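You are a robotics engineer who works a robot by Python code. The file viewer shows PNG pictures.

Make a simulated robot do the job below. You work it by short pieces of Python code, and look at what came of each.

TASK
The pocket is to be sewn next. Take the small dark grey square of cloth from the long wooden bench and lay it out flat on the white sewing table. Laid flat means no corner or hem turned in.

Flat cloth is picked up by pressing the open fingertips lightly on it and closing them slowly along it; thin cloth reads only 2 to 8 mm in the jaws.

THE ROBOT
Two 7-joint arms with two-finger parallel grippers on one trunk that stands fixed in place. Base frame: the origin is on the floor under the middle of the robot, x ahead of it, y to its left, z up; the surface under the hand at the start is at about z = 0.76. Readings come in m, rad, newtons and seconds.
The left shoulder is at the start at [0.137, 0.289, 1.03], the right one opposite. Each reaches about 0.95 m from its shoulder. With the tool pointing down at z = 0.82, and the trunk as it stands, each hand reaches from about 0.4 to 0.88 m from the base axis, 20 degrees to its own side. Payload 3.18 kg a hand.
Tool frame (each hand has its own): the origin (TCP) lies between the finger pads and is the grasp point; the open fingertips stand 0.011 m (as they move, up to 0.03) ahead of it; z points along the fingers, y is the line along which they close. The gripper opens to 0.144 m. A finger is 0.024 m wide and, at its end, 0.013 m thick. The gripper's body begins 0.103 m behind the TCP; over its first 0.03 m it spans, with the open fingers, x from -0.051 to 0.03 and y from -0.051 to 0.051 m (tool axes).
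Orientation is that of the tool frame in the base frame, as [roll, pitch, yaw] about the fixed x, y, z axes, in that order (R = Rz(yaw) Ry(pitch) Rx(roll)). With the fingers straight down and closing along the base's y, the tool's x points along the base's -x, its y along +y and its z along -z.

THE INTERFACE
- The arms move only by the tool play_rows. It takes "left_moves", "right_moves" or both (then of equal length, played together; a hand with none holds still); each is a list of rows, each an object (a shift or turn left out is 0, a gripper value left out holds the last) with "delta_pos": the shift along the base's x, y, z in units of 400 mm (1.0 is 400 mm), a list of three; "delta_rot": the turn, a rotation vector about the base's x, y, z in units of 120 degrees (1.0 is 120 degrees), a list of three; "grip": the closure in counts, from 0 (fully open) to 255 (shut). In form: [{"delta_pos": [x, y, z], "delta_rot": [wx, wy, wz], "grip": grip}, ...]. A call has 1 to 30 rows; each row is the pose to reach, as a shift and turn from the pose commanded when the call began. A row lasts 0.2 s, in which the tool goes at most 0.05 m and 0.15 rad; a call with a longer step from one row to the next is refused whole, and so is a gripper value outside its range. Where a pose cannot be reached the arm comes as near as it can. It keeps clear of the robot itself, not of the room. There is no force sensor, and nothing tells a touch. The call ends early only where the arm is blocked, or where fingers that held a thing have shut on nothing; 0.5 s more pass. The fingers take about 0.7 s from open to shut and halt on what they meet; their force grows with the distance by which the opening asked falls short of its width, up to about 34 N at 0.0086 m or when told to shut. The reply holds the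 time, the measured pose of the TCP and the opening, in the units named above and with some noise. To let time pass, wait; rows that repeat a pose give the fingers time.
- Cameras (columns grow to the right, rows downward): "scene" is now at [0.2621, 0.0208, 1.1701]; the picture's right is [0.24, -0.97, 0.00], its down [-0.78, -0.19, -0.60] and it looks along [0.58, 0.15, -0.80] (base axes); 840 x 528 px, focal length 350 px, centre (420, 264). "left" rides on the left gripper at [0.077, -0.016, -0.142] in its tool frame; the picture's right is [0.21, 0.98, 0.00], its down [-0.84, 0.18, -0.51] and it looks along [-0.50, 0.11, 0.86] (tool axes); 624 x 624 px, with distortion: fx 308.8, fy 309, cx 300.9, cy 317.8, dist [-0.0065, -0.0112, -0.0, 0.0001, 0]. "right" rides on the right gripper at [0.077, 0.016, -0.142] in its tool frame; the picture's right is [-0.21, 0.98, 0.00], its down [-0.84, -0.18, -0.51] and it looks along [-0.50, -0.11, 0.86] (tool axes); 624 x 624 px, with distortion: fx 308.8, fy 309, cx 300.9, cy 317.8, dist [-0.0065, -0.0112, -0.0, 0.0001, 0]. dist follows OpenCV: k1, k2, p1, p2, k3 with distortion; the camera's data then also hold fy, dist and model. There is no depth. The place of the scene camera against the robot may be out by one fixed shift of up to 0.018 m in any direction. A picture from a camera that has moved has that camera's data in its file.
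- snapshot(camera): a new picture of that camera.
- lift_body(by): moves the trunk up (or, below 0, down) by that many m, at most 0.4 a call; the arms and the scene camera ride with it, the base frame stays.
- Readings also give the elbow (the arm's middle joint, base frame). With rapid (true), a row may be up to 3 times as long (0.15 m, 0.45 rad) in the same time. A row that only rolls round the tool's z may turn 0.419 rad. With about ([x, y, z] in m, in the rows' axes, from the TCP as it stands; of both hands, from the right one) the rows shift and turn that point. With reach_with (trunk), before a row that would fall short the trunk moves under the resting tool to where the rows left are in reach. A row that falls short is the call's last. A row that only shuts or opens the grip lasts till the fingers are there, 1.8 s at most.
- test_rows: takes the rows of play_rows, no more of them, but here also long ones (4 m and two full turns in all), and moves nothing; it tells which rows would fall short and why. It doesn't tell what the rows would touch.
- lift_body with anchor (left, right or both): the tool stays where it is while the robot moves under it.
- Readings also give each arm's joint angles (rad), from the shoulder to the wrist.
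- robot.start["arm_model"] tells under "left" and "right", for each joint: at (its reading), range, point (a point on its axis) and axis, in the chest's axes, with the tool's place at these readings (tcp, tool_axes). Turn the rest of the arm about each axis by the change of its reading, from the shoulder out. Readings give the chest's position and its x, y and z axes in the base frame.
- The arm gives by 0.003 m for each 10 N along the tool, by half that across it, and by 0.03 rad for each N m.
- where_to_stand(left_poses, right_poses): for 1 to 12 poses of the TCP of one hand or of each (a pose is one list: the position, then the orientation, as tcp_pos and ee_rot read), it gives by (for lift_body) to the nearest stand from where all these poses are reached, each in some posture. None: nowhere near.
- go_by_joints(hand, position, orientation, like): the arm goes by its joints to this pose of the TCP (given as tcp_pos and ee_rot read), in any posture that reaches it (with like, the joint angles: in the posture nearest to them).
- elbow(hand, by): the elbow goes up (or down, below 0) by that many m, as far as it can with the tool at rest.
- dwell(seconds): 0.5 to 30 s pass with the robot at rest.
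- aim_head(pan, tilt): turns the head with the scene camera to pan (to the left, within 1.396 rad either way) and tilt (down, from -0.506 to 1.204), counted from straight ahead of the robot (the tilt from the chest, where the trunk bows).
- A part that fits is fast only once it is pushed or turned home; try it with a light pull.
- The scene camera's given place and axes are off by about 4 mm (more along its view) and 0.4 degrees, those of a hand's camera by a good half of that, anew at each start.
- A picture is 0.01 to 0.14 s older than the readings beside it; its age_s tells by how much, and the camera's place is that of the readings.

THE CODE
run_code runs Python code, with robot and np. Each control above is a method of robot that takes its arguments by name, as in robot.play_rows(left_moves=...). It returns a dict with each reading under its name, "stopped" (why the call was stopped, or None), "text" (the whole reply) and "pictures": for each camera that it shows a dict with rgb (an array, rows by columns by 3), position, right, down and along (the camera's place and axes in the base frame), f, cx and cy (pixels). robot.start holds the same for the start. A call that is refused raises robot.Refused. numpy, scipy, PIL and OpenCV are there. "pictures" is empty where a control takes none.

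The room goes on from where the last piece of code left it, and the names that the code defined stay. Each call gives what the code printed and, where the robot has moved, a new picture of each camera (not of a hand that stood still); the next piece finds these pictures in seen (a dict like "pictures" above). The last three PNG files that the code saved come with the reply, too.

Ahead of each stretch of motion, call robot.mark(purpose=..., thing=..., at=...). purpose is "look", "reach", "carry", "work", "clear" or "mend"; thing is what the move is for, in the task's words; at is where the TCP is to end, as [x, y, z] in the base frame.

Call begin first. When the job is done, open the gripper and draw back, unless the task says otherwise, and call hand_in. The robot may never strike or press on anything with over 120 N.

Request:
begin()

```text
The code runs in /workdir/runs/start0.
time_s: 0.0
left_tcp_pos: [0.5792, 0.3321, 1.0306]
left_ee_rot: [-3.141, -0.001, 3.14]
left_finger_gap: 0.1443
left_joint angles: [2.772, 0.869, -1.908, 1.702, 2.861, -2.21, 1.585]
left_elbow: [0.3315, 0.5486, 1.202]
right_tcp_pos: [0.5244, -0.0802, 1.0447]
right_ee_rot: [-3.141, 0.0, 3.14]
right_finger_gap: 0.1435
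right_joint angles: [2.684, 0.38, -1.662, 1.684, -1.618, 2.047, -2.524]
right_elbow: [0.4132, -0.3938, 1.246]
trunk travel left (down, up): [-0.117, 0.252]
chest position: [0.1189, 0.0008, 1.0379]
chest axes: [[0.9052, 0.0, -0.4251], [0.0, 1.0, 0.0], [0.4251, 0.0, 0.9052]]
head pan, tilt: [0.246, 0.929]
at 0 s; pictures: scene, right, left
```

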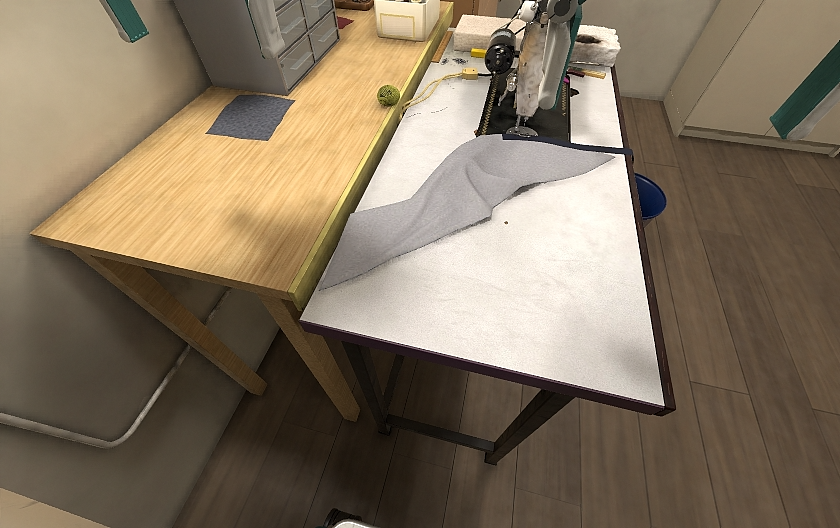

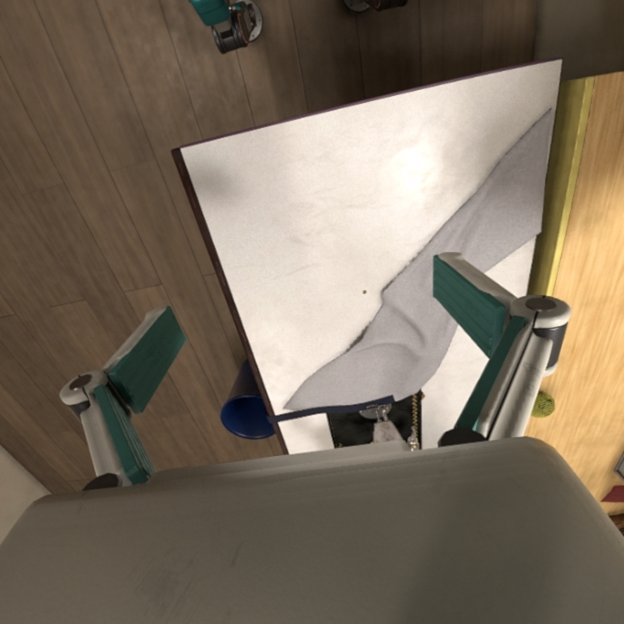

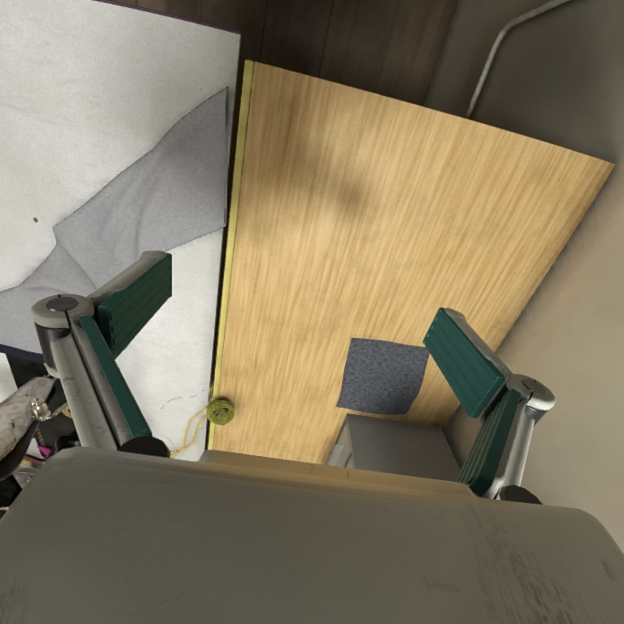

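```python
import cv2
from PIL import Image
S=robot.start
print(S.keys())
for k,p in S['pictures'].items():
    print(k,{a:(b if a!='rgb' else b.shape) for a,b in p.items()})
print(S['arm_model'])
def crop(p,x0,y0,x1,y1,s,name):
    im=Image.fromarray(p['rgb']).crop((x0,y0,x1,y1)).resize((int((x1-x0)*s),int((y1-y0)*s)),Image.BICUBIC); im.save(name)
P0=S['pictures']
crop(P0['scene'],180,60,340,160,6,'a.png')
crop(P0['left'],310,310,470,470,6,'b.png')
crop(P0['scene'],280,0,700,430,2.4,'c.png')
```

```text
dict_keys(['stopped', 'text', 'time_s', 'left_tcp_pos', 'left_ee_rot', 'left_finger_gap', 'left_joint angles', 'left_elbow', 'right_tcp_pos', 'right_ee_rot', 'right_finger_gap', 'right_joint angles', 'right_elbow', 'trunk travel left (down, up)', 'chest position', 'chest axes', 'head pan, tilt', 'pictures', 'arm_model'])
scene {'position': array([0.2621, 0.0208, 1.1701]), 'right': array([ 0.2434, -0.9699,  0.    ]), 'down': array([-0.7765, -0.1948, -0.5992]), 'along': array([ 0.5812,  0.1458, -0.8006]), 'f': 350.1, 'cx': 420.0, 'cy': 264.0, 'age_s': 0.023, 'rgb': (528, 840, 3)}
right {'position': array([ 0.4463, -0.0644,  1.188 ]), 'right': array([ 0.2069,  0.9784, -0.    ]), 'down': array([ 0.8432, -0.1784,  0.5072]), 'along': array([ 0.4962, -0.105 , -0.8619]), 'f': 308.8, 'cx': 300.9, 'cy': 317.8, 'fy': 309.0, 'dist': array([-0.0065, -0.0112, -0.    ,  0.0001,  0.    ]), 'model': 'radial', 'age_s': 0.033, 'rgb': (624, 624, 3)}
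left {'position': array([0.5004, 0.3157, 1.1737]), 'right': array([-0.209 ,  0.9779,  0.0012]), 'down': array([0.8419, 0.1793, 0.509 ]), 'along': array([ 0.4975,  0.1074, -0.8608]), 'f': 308.8, 'cx': 300.9, 'cy': 317.8, 'fy': 309.0, 'dist': array([-0.0065, -0.0112, -0.    ,  0.0001,  0.    ]), 'model': 'radial', 'age_s': 0.046, 'rgb': (624, 624, 3)}
{'left': {'at': [2.77123, 0.86848, -1.90712, 1.70152, 2.8599, -2.21028, 1.58511], 'range': [[-1.15192, 2.96706], [-0.40143, 2.56563], [-2.56563, 2.56563], [0.03491, 2.51327], [-2.86234, 2.86234], [-2.86234, 2.86234], [-3.00197, 3.00197]], 'point': [[0.02, 0.2156, 0.0], [0.02, 0.2886, 0.0], [0.0456, 0.3719, 0.0658], [0.1229, 0.5474, 0.2365], [0.1898, 0.4929, 0.3078], [0.3116, 0.332, 0.415], [0.335, 0.332, 0.3652]], 'axis': [[0.0, -1.0, 0.0], [-0.9322, 0.0, 0.362], [-0.2338, -0.7634, -0.6022], [0.7888, 0.2132, -0.5765], [-0.5332, 0.704, -0.4691], [-0.9964, 0.0118, 0.0839], [-0.4257, 0.0002, 0.9048]], 'slides': [False, False, False, False, False, False, False], 'tcp': [0.4185, 0.332, 0.1879], 'tool_axes': [[-0.9049, -0.0008, -0.4257], [-0.0007, 1.0, -0.0005], [0.4257, -0.0002, -0.9048]]}, 'right': {'at': [2.68432, 0.38013, -1.66173, 1.68337, -1.61862, 2.0471, -2.52392], 'range': [[-1.15192, 2.96706], [-0.40143, 2.56563], [-2.56563, 2.56563], [0.03491, 2.51327], [-2.86234, 2.86234], [-2.86234, 2.86234], [-3.00197, 3.00197]], 'point': [[0.02, -0.2156, 0.0], [0.02, -0.2886, 0.0], [0.0648, -0.3291, 0.091], [0.1769, -0.3947, 0.3124], [0.2117, -0.2997, 0.3604], [0.2567, -0.0802, 0.4052], [0.2801, -0.0802, 0.3554]], 'axis': [[0.0, -1.0, 0.0], [0.8972, 0.0, -0.4416], [0.41, -0.3711, 0.8332], [-0.8786, 0.0844, 0.47], [0.1971, 0.9606, 0.196], [-0.2413, 0.706, -0.6658], [0.425, 0.0001, -0.9052]], 'slides': [False, False, False, False, False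, False, False], 'tcp': [0.3634, -0.0802, 0.178], 'tool_axes': [[-0.9052, 0.0, -0.425], [0.0, 1.0, 0.0001], [0.425, 0.0001, -0.9052]]}}
at 0 s; pictures: a.png, b.png, c.png
```

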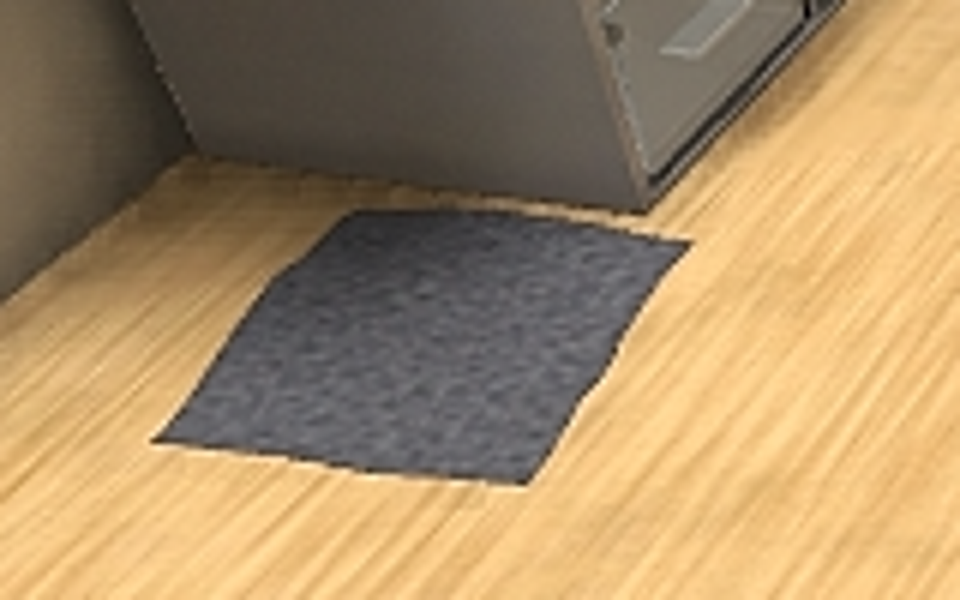

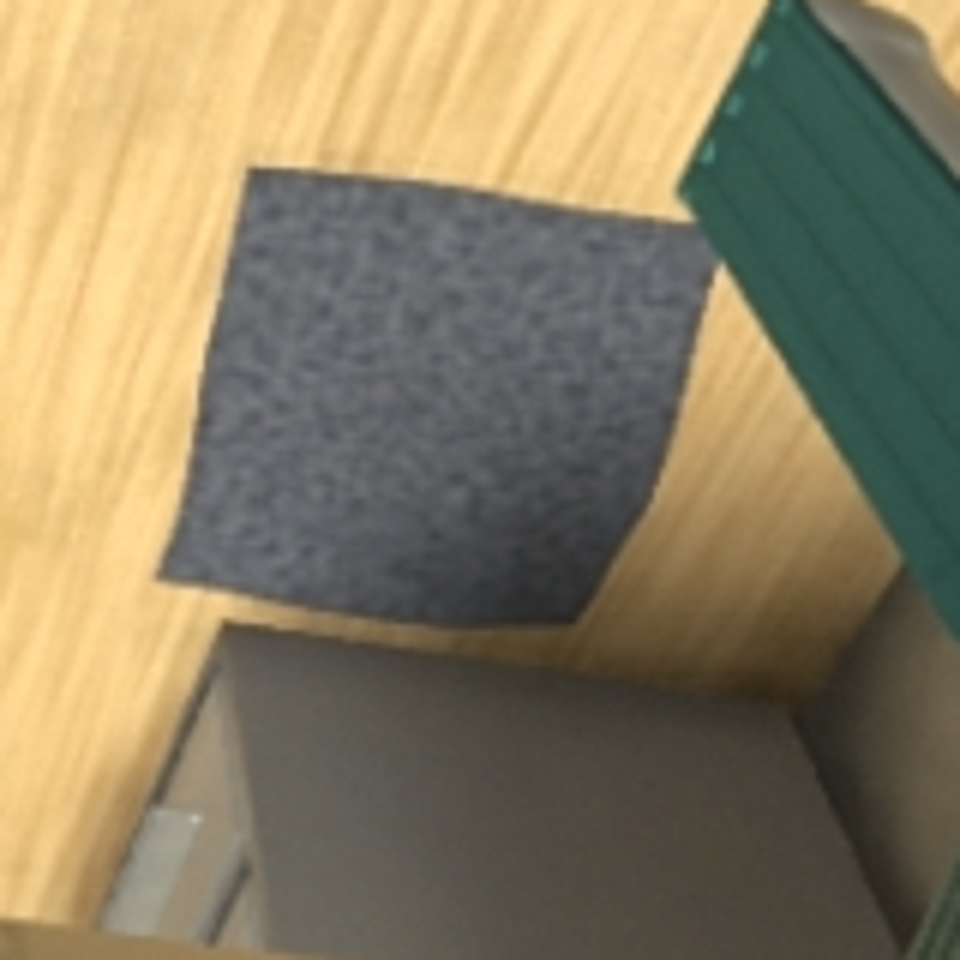

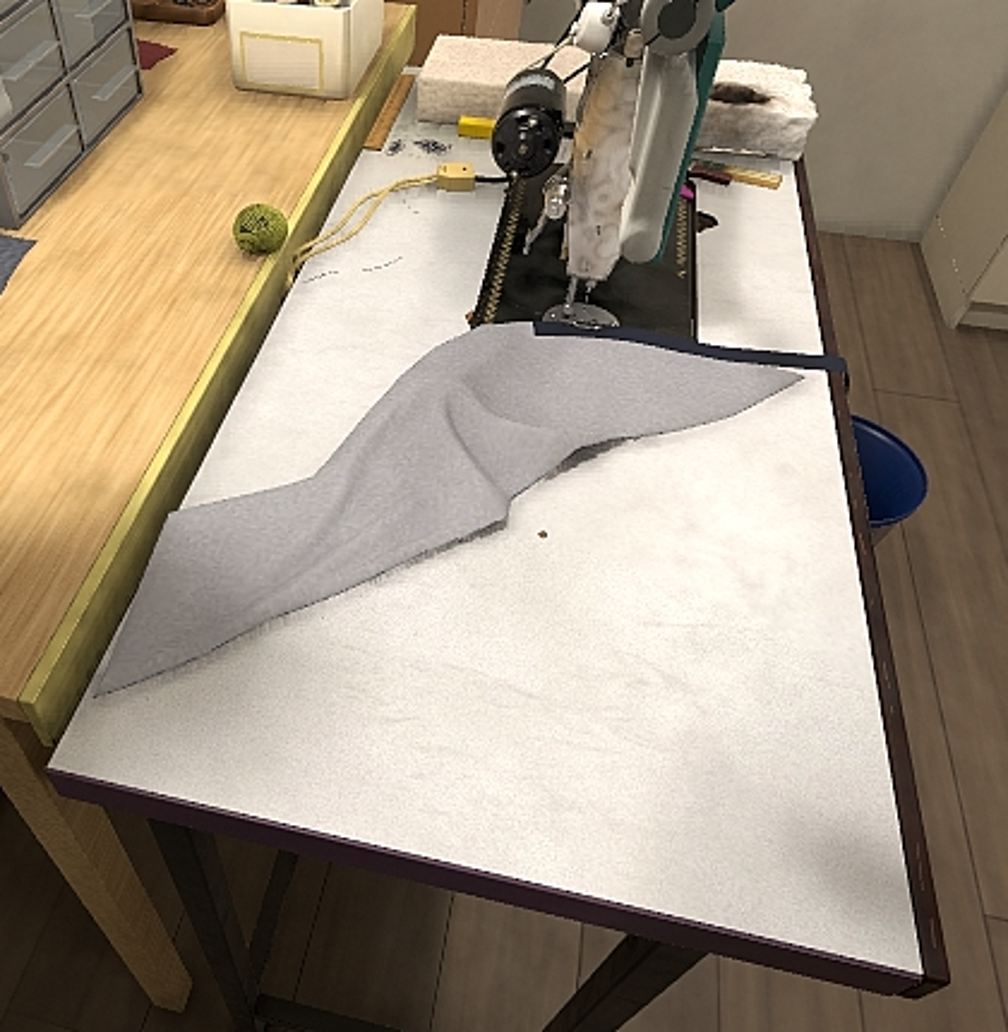

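```python
def ray(p,u,v):
    fx=p['f']; fy=p.get('fy',fx)
    if 'dist' in p:
        K=np.array([[fx,0,p['cx']],[0,fy,p['cy']],[0,0,1.]])
        x,y=cv2.undistortPoints(np.array([[[u,v]]],float),K,np.array(p['dist'],float))[0,0]
    else: x=(u-p['cx'])/fx; y=(v-p['cy'])/fy
    d=np.array(p['right'])*x+np.array(p['down'])*y+np.array(p['along'])
    return np.array(p['position']),d/np.linalg.norm(d)
def onz(p,u,v,z):
    o,d=ray(p,u,v); return o+d*(z-o[2])/d[2]
def tri(obs):
    A=np.zeros((3,3));b=np.zeros(3);R=[]
    for p,u,v in obs:
        o,d=ray(p,u,v);M=np.eye(3)-np.outer(d,d);A+=M;b+=M@o;R.append((o,M))
    X=np.linalg.solve(A,b); return X.round(4),[round(float(np.linalg.norm(M@(X-o))),4) for o,M in R]
def proj(p,X):
    X=np.atleast_2d(X)-p['position']
    c=np.stack([X@p['right'],X@p['down'],X@p['along']],1)
    x=c[:,0]/c[:,2];y=c[:,1]/c[:,2]
    if 'dist' in p:
        k1,k2,p1,p2,k3=p['dist'];r2=x*x+y*y;g=1+k1*r2+k2*r2*r2
        x,y=x*g+2*p1*x*y+p2*(r2+2*x*x),y*g+p1*(r2+2*y*y)+2*p2*x*y
    return np.stack([p['cx']+p['f']*x,p['cy']+p.get('fy',p['f'])*y],1)
s,l,r=P0['scene'],P0['left'],P0['right']
A=lambda u,v:(s,180+u/6-.5,60+v/6-.5)
B=lambda u,v:(l,310+u/6-.5,310+v/6-.5)
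C=lambda u,v:(s,280+u/2.4-.5,v/2.4-.5)
print('near right',tri([A(528,486),B(248,168)]))
print('far right',tri([A(694,241),B(157,579)]))
print('far left',tri([A(349,211),B(578,622)]))
print('box corner',tri([A(645,215),B(224,622)]))
print('box corner2',tri([A(197,154),B(790,706)]))
print('bench corner',tri([(s,30,233),(l,615,163)]))
print('table near left',tri([C(48,767),(l,240,34),(r,562,60)]))
print('table near right',tri([C(922,973),(r,181,149)]))
print('dot',tri([C(543,534),(l,35.5,219),(r,364.5,292)]))
print('cloth tip',tri([C(94,697),(l,228,87),(r,553,107)]))
for z in (0.75,0.76,0.77):
    print(z,[onz(*a,z).round(3) for a in (A(528,486),A(694,241),A(349,211),A(150,441))])
    print(z,[onz(*a,z).round(3) for a in (B(248,168),B(157,579),B(578,622),B(728,228))])
```

```text
near right (array([0.7511, 0.4439, 0.7807]), [0.0058, 0.0058])
far right (array([0.9028, 0.462 , 0.7775]), [0.006, 0.006])
far left (array([0.89  , 0.5911, 0.78  ]), [0.0051, 0.0051])
box corner (array([0.9154, 0.4871, 0.7779]), [0.0055, 0.0055])
box corner2 (array([0.9121, 0.6695, 0.7805]), [0.0064, 0.0064])
bench corner (array([0.4521, 0.6628, 0.7907]), [0.0072, 0.0072])
table near left (array([0.4293, 0.2321, 0.7606]), [0.0074, 0.0066, 0.0012])
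table near right (array([ 0.4282, -0.2066,  0.7766]), [0.002, 0.002])
dot (array([ 0.6679, -0.013 ,  0.7608]), [0.0062, 0.0053, 0.0013])
cloth tip (array([0.4754, 0.2253, 0.7638]), [0.0078, 0.0058, 0.0023])
0.75 [array([0.796, 0.475, 0.75 ]), array([0.957, 0.492, 0.75 ]), array([0.945, 0.634, 0.75 ]), array([0.788, 0.615, 0.75 ])]
0.75 [array([0.765, 0.457, 0.75 ]), array([0.924, 0.475, 0.75 ]), array([0.914, 0.614, 0.75 ]), array([0.757, 0.596, 0.75 ])]
0.76 [array([0.783, 0.464, 0.76 ]), array([0.94 , 0.481, 0.76 ]), array([0.928, 0.619, 0.76 ]), array([0.776, 0.601, 0.76 ])]
0.76 [array([0.759, 0.454, 0.76 ]), array([0.914, 0.471, 0.76 ]), array([0.904, 0.607, 0.76 ]), array([0.751, 0.589, 0.76 ])]
0.77 [array([0.771, 0.453, 0.77 ]), array([0.924, 0.47 , 0.77 ]), array([0.912, 0.604, 0.77 ]), array([0.763, 0.587, 0.77 ])]
0.77 [array([0.753, 0.451, 0.77 ]), array([0.904, 0.467, 0.77 ]), array([0.895, 0.6  , 0.77 ]), array([0.744, 0.583, 0.77 ])]
at 0 s; pictures: none, as the robot has not moved
```

```python
def tiles(items,name,h=14,sc=12):
    ims=[]
    for p,u,v in items:
        u=int(round(u));v=int(round(v))
        im=Image.fromarray(p['rgb']).crop((u-h,v-h,u+h+1,v+h+1)).resize(((2*h+1)*sc,)*2,Image.BICUBIC)
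        a=np.array(im); c=h*sc+sc//2
        a[c,c-3:c+4]=(255,0,0);a[c-3:c+4,c]=(255,0,0)
        cv2.putText(a,f"{u},{v}",(3,14),cv2.FONT_HERSHEY_SIMPLEX,.5,(255,0,255),1)
        ims.append(a)
    while len(ims)%3: ims.append(np.zeros_like(ims[0]))
    Image.fromarray(np.vstack([np.hstack(ims[i:i+3]) for i in range(0,len(ims),3)])).save(name)
tiles([C(48,767),(l,240,34),(r,562,60),C(543,534),(l,35.5,219),(r,364.5,292),C(94,697),(l,228,87),(r,553,107)],'a.png')
tiles([C(170,513),(l,225,227),(r,541,232),C(261,229),(l,221,410),(r,543,404),C(20,701),(l,254,62),(r,594,76)],'b.png')
for n,o in dict(tnl=[(l,240,34),(r,562,60)],dot=[(l,35.5,219),(r,364.5,292)],tip=[(l,228,87),(r,553,107)],bn=[(l,254,62),(r,594,76)]).items(): print(n,tri(o))
```

```text
tnl (array([0.4266, 0.2358, 0.7584]), [0.0026, 0.0026])
dot (array([ 0.6674, -0.0112,  0.757 ]), [0.0019, 0.0019])
tip (array([0.473 , 0.2293, 0.7618]), [0.0014, 0.0014])
bn (array([0.4488, 0.2568, 0.7822]), [0.0016, 0.0016])
at 0 s; pictures: a.png, b.png
```

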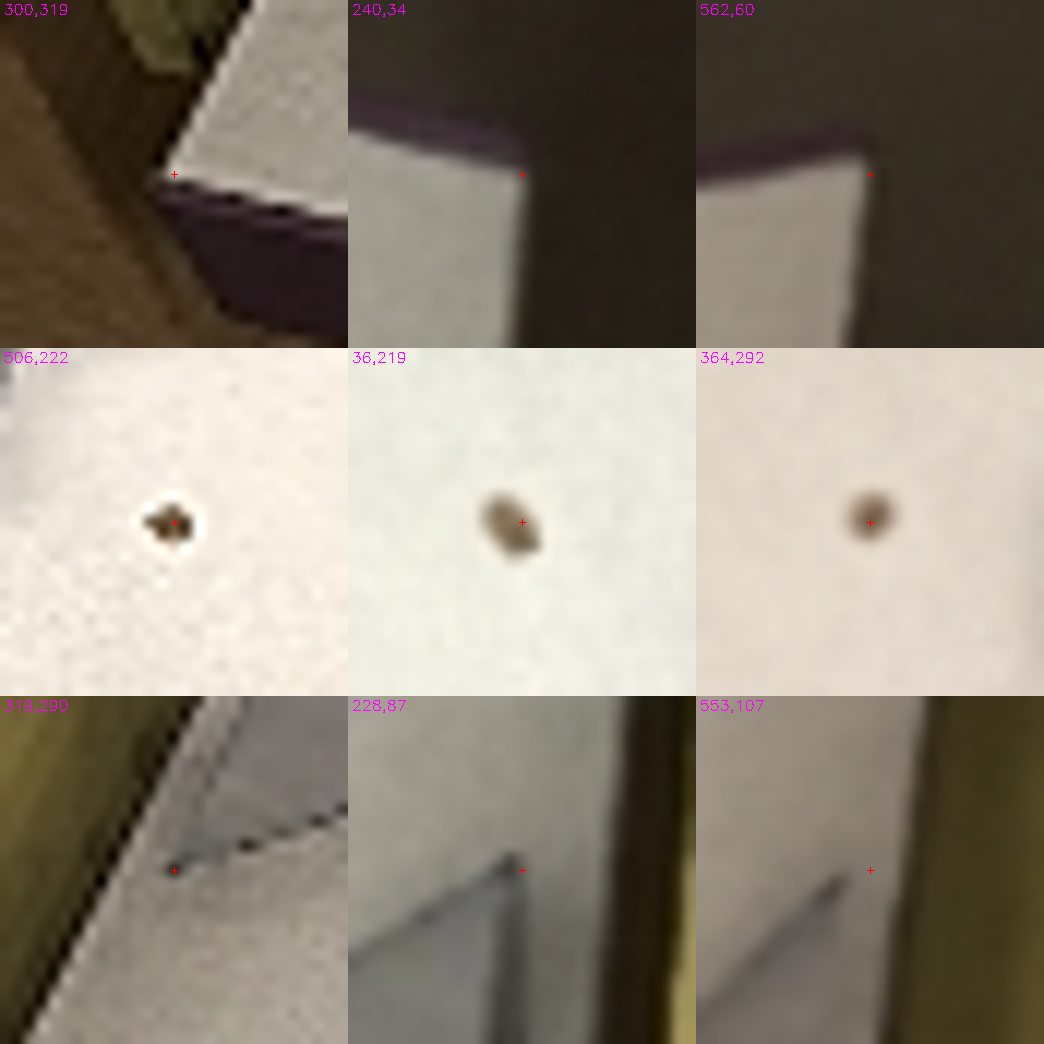

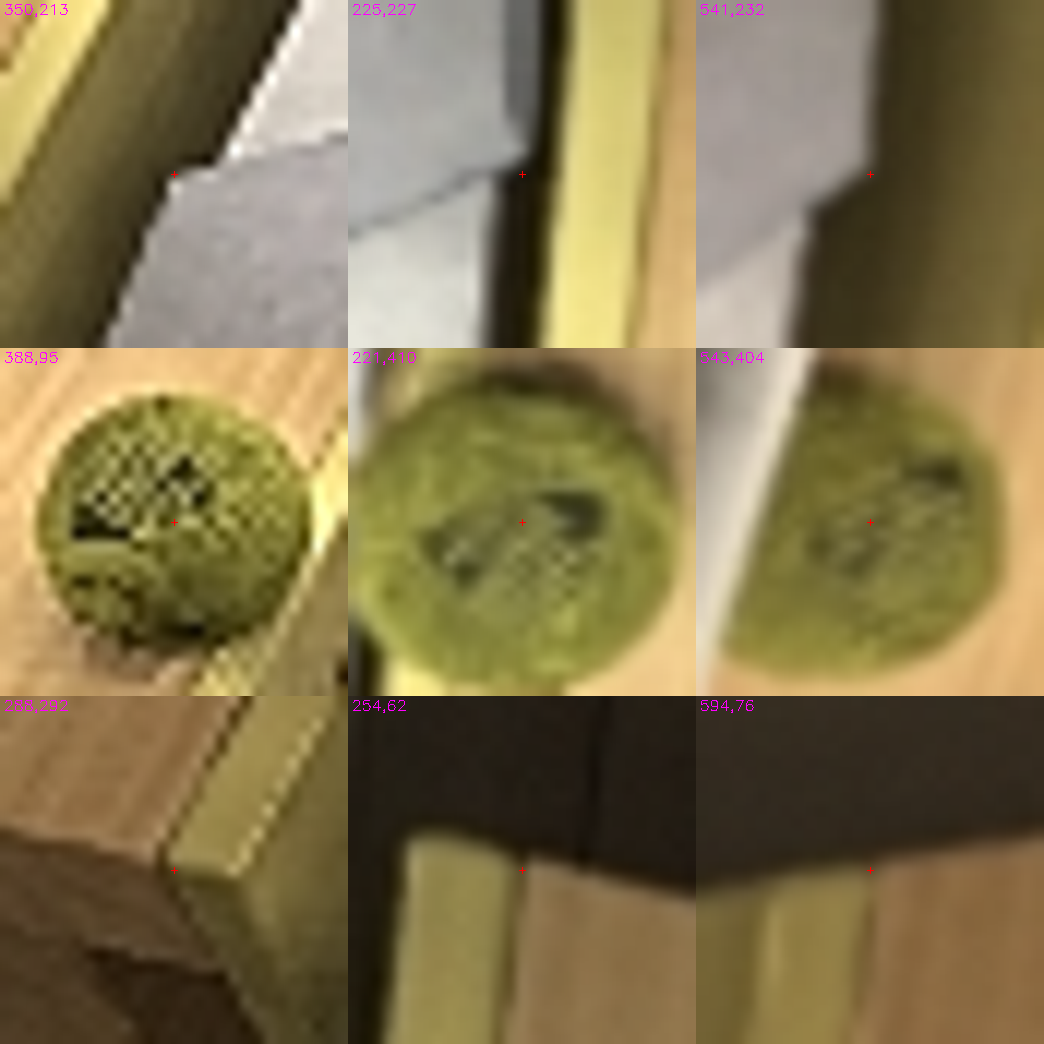

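```python
from scipy.optimize import least_squares
from scipy.spatial.transform import Rotation as Rot
def adj(p,x):
    q=dict(p);Rm=Rot.from_rotvec(x[3:6]).as_matrix()
    q['position']=p['position']+x[:3]
    for k in('right','down','along'): q[k]=Rm@p[k]
    return q
pts={
 'tnl':('T',{'s':(299.3,319),'l':(240.3,33.8),'r':(561.8,58.4)}),
 'dot':('T',{'s':(505.8,222.1),'l':(35.1,219.4),'r':(364.1,291.5)}),
 'tnr':('T',{'s':C(922,973)[1:],'r':(180.5,148.5)}),
 'tip':(None,{'s':(318.6,290.2),'l':(227.4,85.6),'r':(551.3,107.2)}),
 'tip2':(None,{'s':(349.8,213),'l':(225.5,225.5),'r':(541,231.3)}),
 'ball':(None,{'s':(388.1,95),'l':(220.1,411.3),'r':(541.2,404.3)}),
 'bn':('B',{'s':(286.6,291.5),'l':(254.3,61),'r':(594.5,75.5)}),
 'c1':('C',{'s':A(528,486)[1:],'l':B(248,168)[1:]}),
 'c2':('C',{'s':A(694,241)[1:],'l':B(157,579)[1:]}),
 'c3':('C',{'s':A(349,211)[1:],'l':B(578,622)[1:]}),
 'box1':('B',{'s':A(645,215)[1:],'l':B(224,622)[1:]}),
 'box2':('B',{'s':A(197,154)[1:],'l':B(790,706)[1:]}),
 'bc':('B',{'s':(29.5,233),'l':(615,163)}),
}
cams={'s':s,'l':l,'r':r}
X0=np.array([tri([(cams[c],*uv) for c,uv in o.items()])[0] for _,o in pts.values()])
def res(x):
    cs={c:adj(cams[c],x[i*6:i*6+6]) for i,c in enumerate('slr')}
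    out=list(x[:3]/0.01)+list(x[3:6]/0.005)+list(x[6:9]/0.002)+list(x[9:12]/0.003)+list(x[12:15]/0.002)+list(x[15:18]/0.003)
    zT,zB=x[18:20];X=x[20:].reshape(-1,3)
    for (pl,o),Xi in zip(pts.values(),X):
        for c,uv in o.items(): out+=list((proj(cs[c],Xi)[0]-uv)/0.6)
        if pl: out.append((Xi[2]-{'T':zT,'B':zB,'C':zB+0.002}[pl])/0.001)
    return np.array(out)
sol=least_squares(res,np.r_[np.zeros(18),.76,.78,X0.ravel()])
x=sol.x;sd=np.sqrt(np.diag(np.linalg.inv(sol.jac.T@sol.jac)))
print(sol.cost,x[:18].reshape(3,6).round(4),x[18:20],sd[18:20])
for n,Xi in zip(pts,x[20:].reshape(-1,3)):print(n,Xi.round(4))
adjS,adjL,adjR=x[:6].copy(),x[6:12].copy(),x[12:18].copy()
s2,l2,r2=adj(s,adjS),adj(l,adjL),adj(r,adjR)
zT,zB=x[18:20]
print('c4',onz(s2,*A(150,441)[1:],zB+.002))
def top(p,z,x0,x1,y0,y1,res=0.001,name=None,grid=0.05):
    xs=np.arange(x1,x0,-res);ys=np.arange(y1,y0,-res)
    G=np.stack(np.meshgrid(xs,ys,indexing='ij'),-1).reshape(-1,2)
    uv=proj(p,np.c_[G,np.full(len(G),z)]).reshape(len(xs),len(ys),2).astype(np.float32)
    im=cv2.remap(p['rgb'],uv[...,0],uv[...,1],cv2.INTER_CUBIC)
    if grid:
        o=im.copy()
        for g in np.arange(np.ceil(x0/grid)*grid,x1,grid):
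            i=int(round((x1-g)/res));cv2.line(o,(0,i),(im.shape[1],i),(0,120,255),1);cv2.putText(im,f"{g:.2f}",(0,i-2),0,.4,(255,0,0),1)
        for g in np.arange(np.ceil(y0/grid)*grid,y1,grid):
            j=int(round((y1-g)/res));cv2.line(o,(j,0),(j,im.shape[0]),(0,120,255),1);cv2.putText(im,f"{g:.2f}",(j+1,12),0,.4,(255,0,0),1)
        im=cv2.addWeighted(im,.7,o,.3,0)
    if name: Image.fromarray(im).save(name)
    return im
top(s2,zT,0.35,1.1,-0.3,0.75,name='a.png');
top(l2,zB,0.65,1.0,0.35,0.72,res=0.0004,name='b.png');
```

```text
6.108720944407092 [[-0.0081  0.0063  0.001   0.0021  0.0024 -0.0003]
 [ 0.001  -0.0004 -0.0012 -0.0019 -0.0021  0.0005]
 [-0.0007  0.0002  0.0012 -0.0005  0.0018  0.0006]] [0.75817158 0.78460302] [0.00408898 0.00383192]
tnl [0.426  0.2354 0.7583]
dot [ 0.6675 -0.0112  0.758 ]
tnr [ 0.4261 -0.2122  0.7582]
tip [0.4725 0.2277 0.7615]
tip2 [0.6232 0.2392 0.7613]
ball [0.9266 0.2651 0.8019]
bn [0.4486 0.2564 0.784 ]
c1 [0.7431 0.4439 0.7864]
c2 [0.8885 0.4597 0.7865]
c3 [0.8785 0.5875 0.7867]
box1 [0.9031 0.4853 0.7848]
box2 [0.9027 0.6673 0.7848]
bc [0.4486 0.6726 0.7849]
c4 [0.73484154 0.57201422 0.78660302]
at 0 s; pictures: a.png, b.png
```

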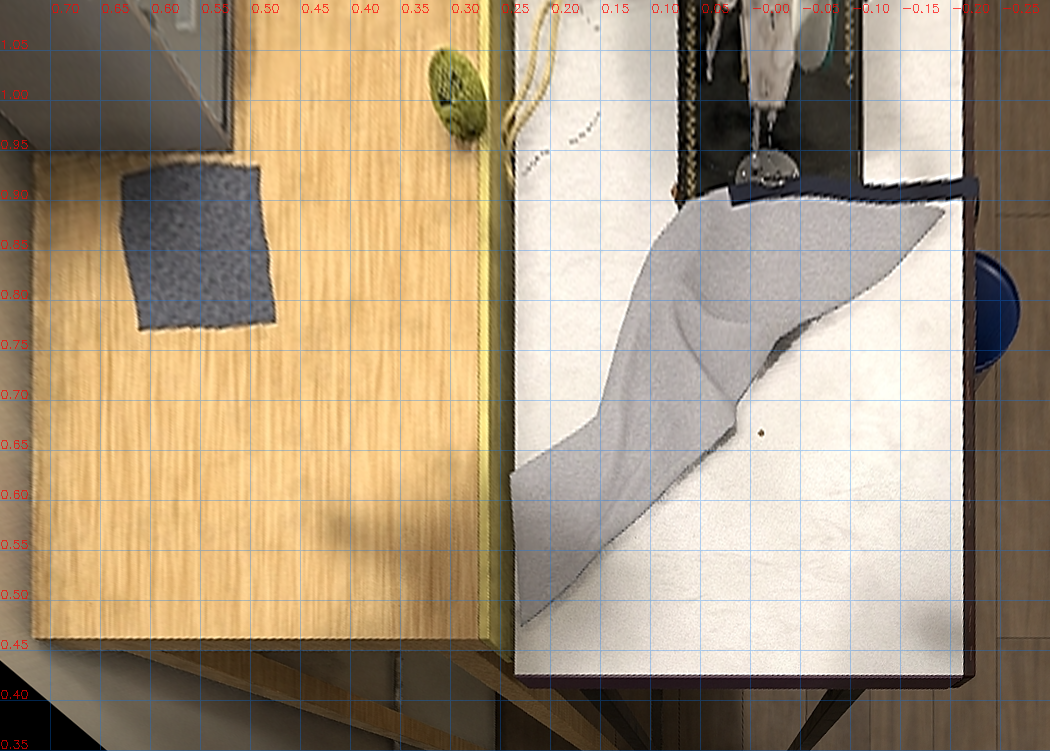

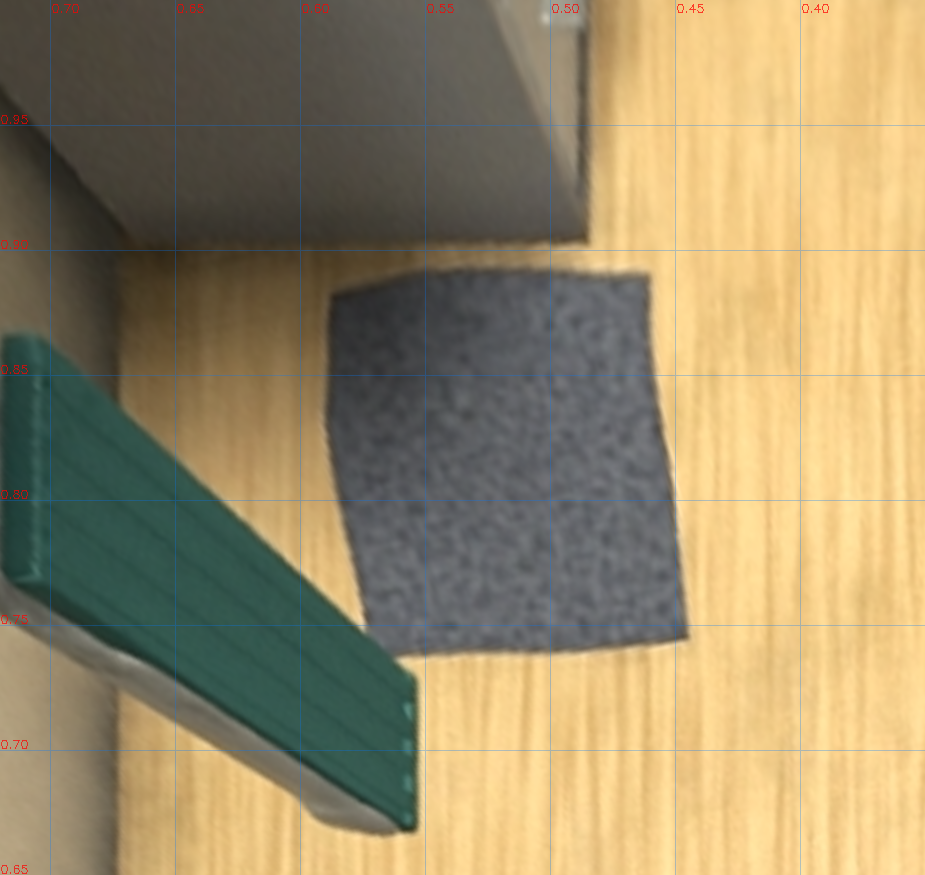

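```python
R0=Rot.from_euler('xyz',[np.pi,0,np.pi])
def ori(yaw,tilt=0):  # yaw about base z from the start; tilt about tool x (deg)
    return Rot.from_euler('z',yaw,degrees=True)*R0*Rot.from_euler('x',tilt,degrees=True)
cmd={'left':[np.array(S['left_tcp_pos']),R0,0.],'right':[np.array(S['right_tcp_pos']),R0,0.]}
def rows(hand,poses):
    p0,r0,_=cmd[hand]
    return [dict(delta_pos=((np.array(p)-p0)/0.4).tolist(),delta_rot=((q*r0.inv()).as_rotvec()/np.radians(120)).tolist(),grip=int(round(g))) for p,q,g in poses]
for yaw in (93,-87):
    ps=[([0.68,0.43,0.97],ori(yaw/2),175),([0.771,0.512,0.87],ori(yaw),175),([0.771,0.512,0.813],ori(yaw),175),([0.75,0.50,0.98],ori(yaw),255),([0.62,0.2,0.98],ori(yaw-46),255),([0.54,-0.13,0.93],ori(yaw-93),255),([0.54,-0.02,0.79],ori(yaw-93),255)]
    try: print(yaw,robot.test_rows(left_moves=rows('left',ps))['text'])
    except Exception as e: print(e)
yaw=-87
ps=[([0.68,0.43,0.97],ori(yaw/2),175),([0.771,0.512,0.87],ori(yaw),175),([0.771,0.512,0.813],ori(yaw),175),([0.75,0.50,0.98],ori(yaw),255),([0.66,0.2,0.98],ori(-90),255),([0.63,-0.09,0.93],ori(-90),255),([0.50,-0.09,0.79],ori(-90),255)]
print(robot.test_rows(left_moves=rows('left',ps))['text'])
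```

```text
93 left hand would fall short: row 6, 7 (row 6: the arm would meet the other arm; short by 0.146 m and 0.349 rad; the last pose is in reach with the trunk moved by 0.05 m; with reach_with the robot looks for a place from which the rows are in reach)
-87 left hand would fall short: row 6, 7 (row 6: the arm would meet the other arm; short by 0.146 m and 0.349 rad; the last pose is in reach with the trunk moved by 0.05 m; with reach_with the robot looks for a place from which the rows are in reach)
left hand would fall short: row 7 (row 7: the arm would meet the other arm; short by 0.19 m and 0.0 rad; the last pose is in reach with the trunk moved by 0.05 m; with reach_with the robot looks for a place from which the rows are in reach)
at 0 s; pictures: scene
```

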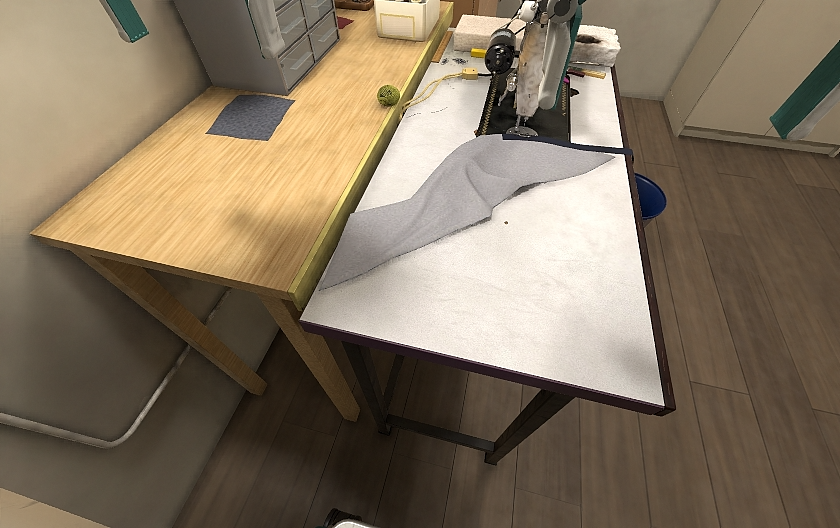

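```python
AM=S['arm_model']['left'];Cp=np.array(S['chest position']);Cx=np.array(S['chest axes']).T
def fk(q,Cp=Cp,Cx=Cx):
    Rm=np.eye(3);t=np.zeros(3);P=[]
    for i in range(7):
        a=np.array(AM['axis'][i]);p=np.array(AM['point'][i]);P.append(Rm@p+t)
        Ri=Rot.from_rotvec(a/np.linalg.norm(a)*(q[i]-AM['at'][i])).as_matrix()
        t=Rm@(p-Ri@p)+t;Rm=Rm@Ri
    return Cp+Cx@(Rm@np.array(AM['tcp'])+t),Rot.from_matrix(Cx@Rm@np.array(AM['tool_axes']).T),Cp+np.array(P)@Cx.T
lo,hi=np.array(AM['range']).T
def ik(q0,p,R):
    def f(q):
        a,b,_=fk(q);return np.r_[(a-p)*100,(b*R.inv()).as_rotvec()*30,(q-q0)*.3]
    z=least_squares(f,np.clip(q0,lo+1e-4,hi-1e-4),bounds=(lo,hi));return z.x,np.linalg.norm(z.fun[:6])
for yaw in (93,-87):
    q=np.array(AM['at']);pp=cmd['left'][0];yy=0
    W=[([0.68,0.43,0.97],yaw/2),([0.771,0.512,0.87],yaw),([0.771,0.512,0.813],yaw),([0.75,0.50,0.98],yaw),([0.62,0.2,0.98],yaw-46 if yaw>0 else -90),([0.54,-0.13,0.93],0 if yaw>0 else -90),([0.54,-0.02,0.79],0 if yaw>0 else -90)]
    for p,y in W:
        for t in np.linspace(0,1,6)[1:]: q,e=ik(q,pp+(np.array(p)-pp)*t,ori(yy+(y-yy)*t))
        pp=np.array(p);yy=y;print(yaw,p,q.round(2),round(e,2),fk(q)[2][3].round(3))
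    rp=[(cmd['right'][0],R0,0)]*4+[([0.50,-0.40,1.045],R0,0)]*3
    print(robot.test_rows(left_moves=rows('left',[(p,ori(y),175) for p,y in W]),right_moves=rows('right',rp))['text'])
```

```text
93 [0.68, 0.43, 0.97] [ 2.64  0.82 -2.07  1.31  2.67 -2.05  1.91] 0.0 [0.363 0.536 1.177]
93 [0.771, 0.512, 0.87] [ 2.36  0.62 -2.18  0.71  2.64 -1.86  2.21] 0.0 [0.435 0.481 1.118]
93 [0.771, 0.512, 0.813] [ 2.28  0.65 -2.18  0.77  2.57 -1.73  2.17] 0.0 [0.436 0.489 1.095]
93 [0.75, 0.5, 0.98] [ 2.53  0.6  -2.19  0.7   2.8  -2.11  2.35] 0.0 [0.419 0.474 1.171]
93 [0.62, 0.2, 0.98] [ 2.68  0.55 -1.97  1.61  2.73 -1.87  2.35] 0.0 [0.399 0.455 1.223]
93 [0.54, -0.13, 0.93] [ 2.47 -0.17 -1.7   1.27  2.65 -1.84  1.98] 0.0 [0.455 0.197 1.183]
93 [0.54, -0.02, 0.79] [ 2.26  0.13 -1.82  1.71  2.27 -1.59  1.99] 0.0 [0.492 0.306 1.114]
right hand would fall short: row 5, 6, 7 (row 5: joint 1, 7 at its end (1 is at the shoulder); short by 0.07 m and 0.0 rad; another posture of the arm reaches the last pose; with reach_with the robot looks for a place from which the rows are in reach)
-87 [0.68, 0.43, 0.97] [ 2.38  0.87 -1.62  1.31  2.63 -2.36  0.59] 0.0 [0.38  0.547 1.121]
-87 [0.771, 0.512, 0.87] [ 2.06  0.67 -1.31  0.71  2.18 -2.25 -0.68] 0.0 [0.441 0.491 1.053]
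-87 [0.771, 0.512, 0.813] [ 1.96  0.69 -1.3   0.77  2.1  -2.11 -0.74] 0.0 [0.436 0.499 1.024]
-87 [0.75, 0.5, 0.98] [ 2.27  0.65 -1.4   0.7   2.45 -2.52 -0.47] 0.0 [0.434 0.485 1.113]
-87 [0.62, 0.2, 0.98] [ 2.4   0.6  -1.57  1.61  2.7  -2.22  0.27] 0.0 [0.431 0.468 1.152]
-87 [0.54, -0.13, 0.93] [ 2.37 -0.17 -1.57  1.27  2.58 -1.98  0.52] 0.0 [0.468 0.199 1.154]
-87 [0.54, -0.02, 0.79] [ 2.12  0.15 -1.66  1.71  2.23 -1.79  0.53] 0.0 [0.499 0.314 1.068]
right hand would fall short: row 5, 6, 7 (row 5: joint 1, 7 at its end (1 is at the shoulder); short by 0.07 m and 0.0 rad; another posture of the arm reaches the last pose; with reach_with the robot looks for a place from which the rows are in reach)
at 0 s; pictures: scene
```

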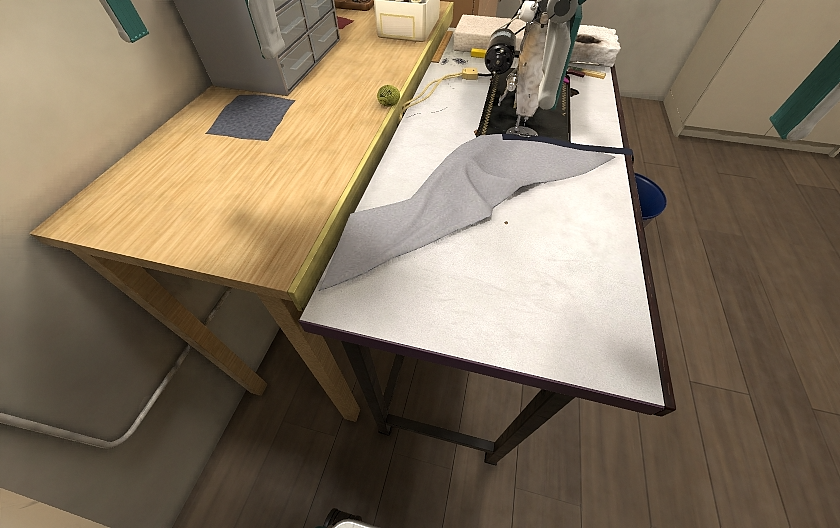

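```python
from scipy.spatial.transform import Slerp
def ease(n,a=0.25):
    t=np.linspace(0,1,n+1)[1:];v=1/(1-a)
    return np.where(t<a,v*t*t/(2*a),np.where(t>1-a,1-v*(1-t)**2/(2*a),v*(t-a/2)))
def seg(a,b,n,e=0.25):
    sl=Slerp([0,1],Rot.concatenate([a[1],b[1]]))
    ts=ease(n,e) if e else np.linspace(0,1,n+1)[1:]
    return [(np.array(a[0])+(np.array(b[0])-np.array(a[0]))*t,sl(min(t,1.)),a[2]+(b[2]-a[2])*t) for t in ts]
def play(left=None,right=None,**k):
    global last
    if left: k['left_moves']=rows('left',left)
    if right: k['right_moves']=rows('right',right)
    last=robot.play_rows(**k)
    for h,ps in(('left',left),('right',right)):
        if ps: cmd[h]=[np.array(ps[-1][0],float),ps[-1][1],ps[-1][2]]
    print(last['stopped']);print(last['text']);print('cmd',cmd['left'][0].round(4))
    return last
goal=(np.array([0.7715,0.512,0.865]),ori(93),175)
robot.mark(purpose='reach',thing='small dark grey square of cloth',at=[0.7715,0.512,0.813])
ps=seg(cmd['left'],goal,16)
ts=ease(16)
ps=[(np.r_[p[:2],1.0306+(0.865-1.0306)*t**1.6],q,g) for (p,q,g),t in zip(ps,ts)]
play(ps);
```

```text
None
time_s: 3.8
left_tcp_pos: [0.7712, 0.5107, 0.8656]
left_ee_rot: [3.14, -0.003, -1.519]
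left_finger_gap: 0.0459
left_joint angles: [2.307, 0.651, -2.033, 0.717, 2.552, -1.913, 2.251]
left_elbow: [0.4367, 0.4865, 1.1058]
right_tcp_pos: [0.5245, -0.0803, 1.0446]
right_ee_rot: [-3.141, 0.0, 3.14]
right_finger_gap: 0.1435
right_joint angles: [2.686, 0.38, -1.662, 1.684, -1.618, 2.047, -2.524]
right_elbow: [0.4132, -0.3938, 1.246]
left joints allow a turn about the tool's z of: [5.585, -0.873]
trunk travel left (down, up): [-0.117, 0.252]
chest position: [0.1191, 0.0007, 1.0377]
chest axes: [[0.9049, 0.0, -0.4257], [0.0, 1.0, 0.0001], [0.4257, -0.0001, 0.9049]]
head pan, tilt: [0.246, 0.929]
cmd [0.7715 0.512  0.865 ]
at 4 s; pictures: scene, left
```

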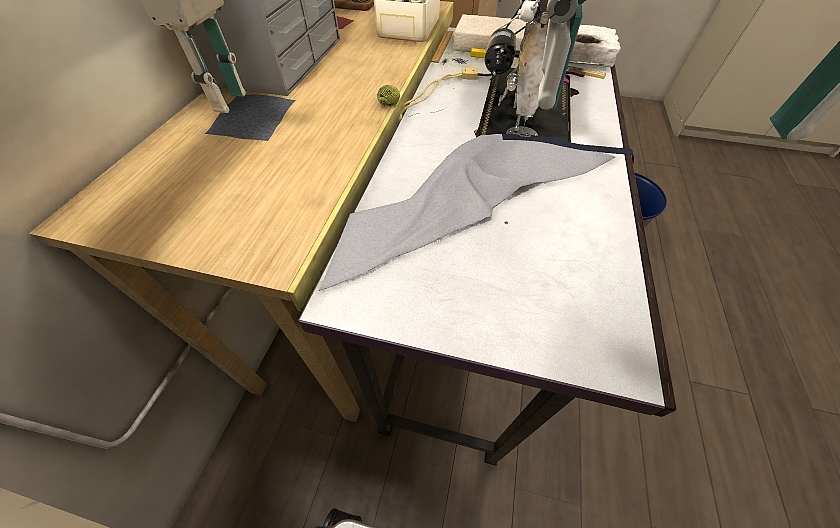

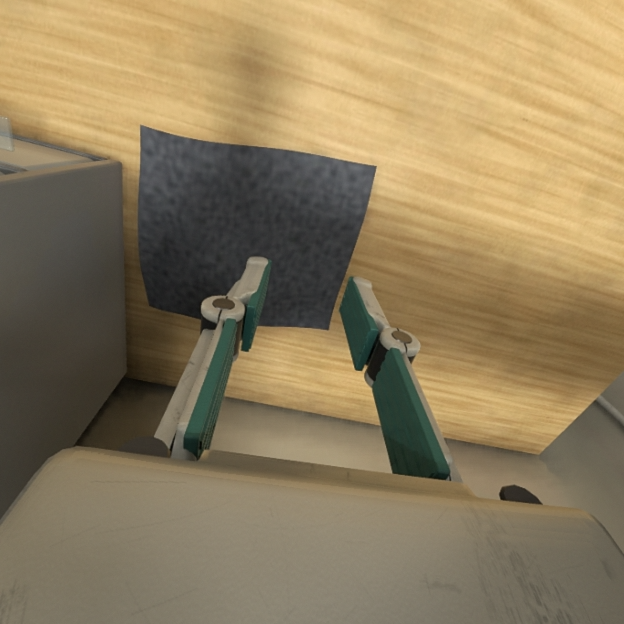

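```python
l1=seen['left'];s1=seen['scene'];rd1=last
tiles([(l1,376,166),(l1,140,125),(l1,149,306),(l1,329,330),(l1,121,162),(l1,127,377),(l1,540,455),(l1,271,261),(l1,353,277)],'a.png')
crop(l1,120,100,440,400,3,'b.png')
tiles([(l,172,254),(l,441,308),(l,423,342),(l,172,293),(l,615,163),(s,30,233),B(248,168),B(157,579),B(578,622)],'c.png')
```

```text
at 4 s; pictures: a.png, b.png, c.png
```

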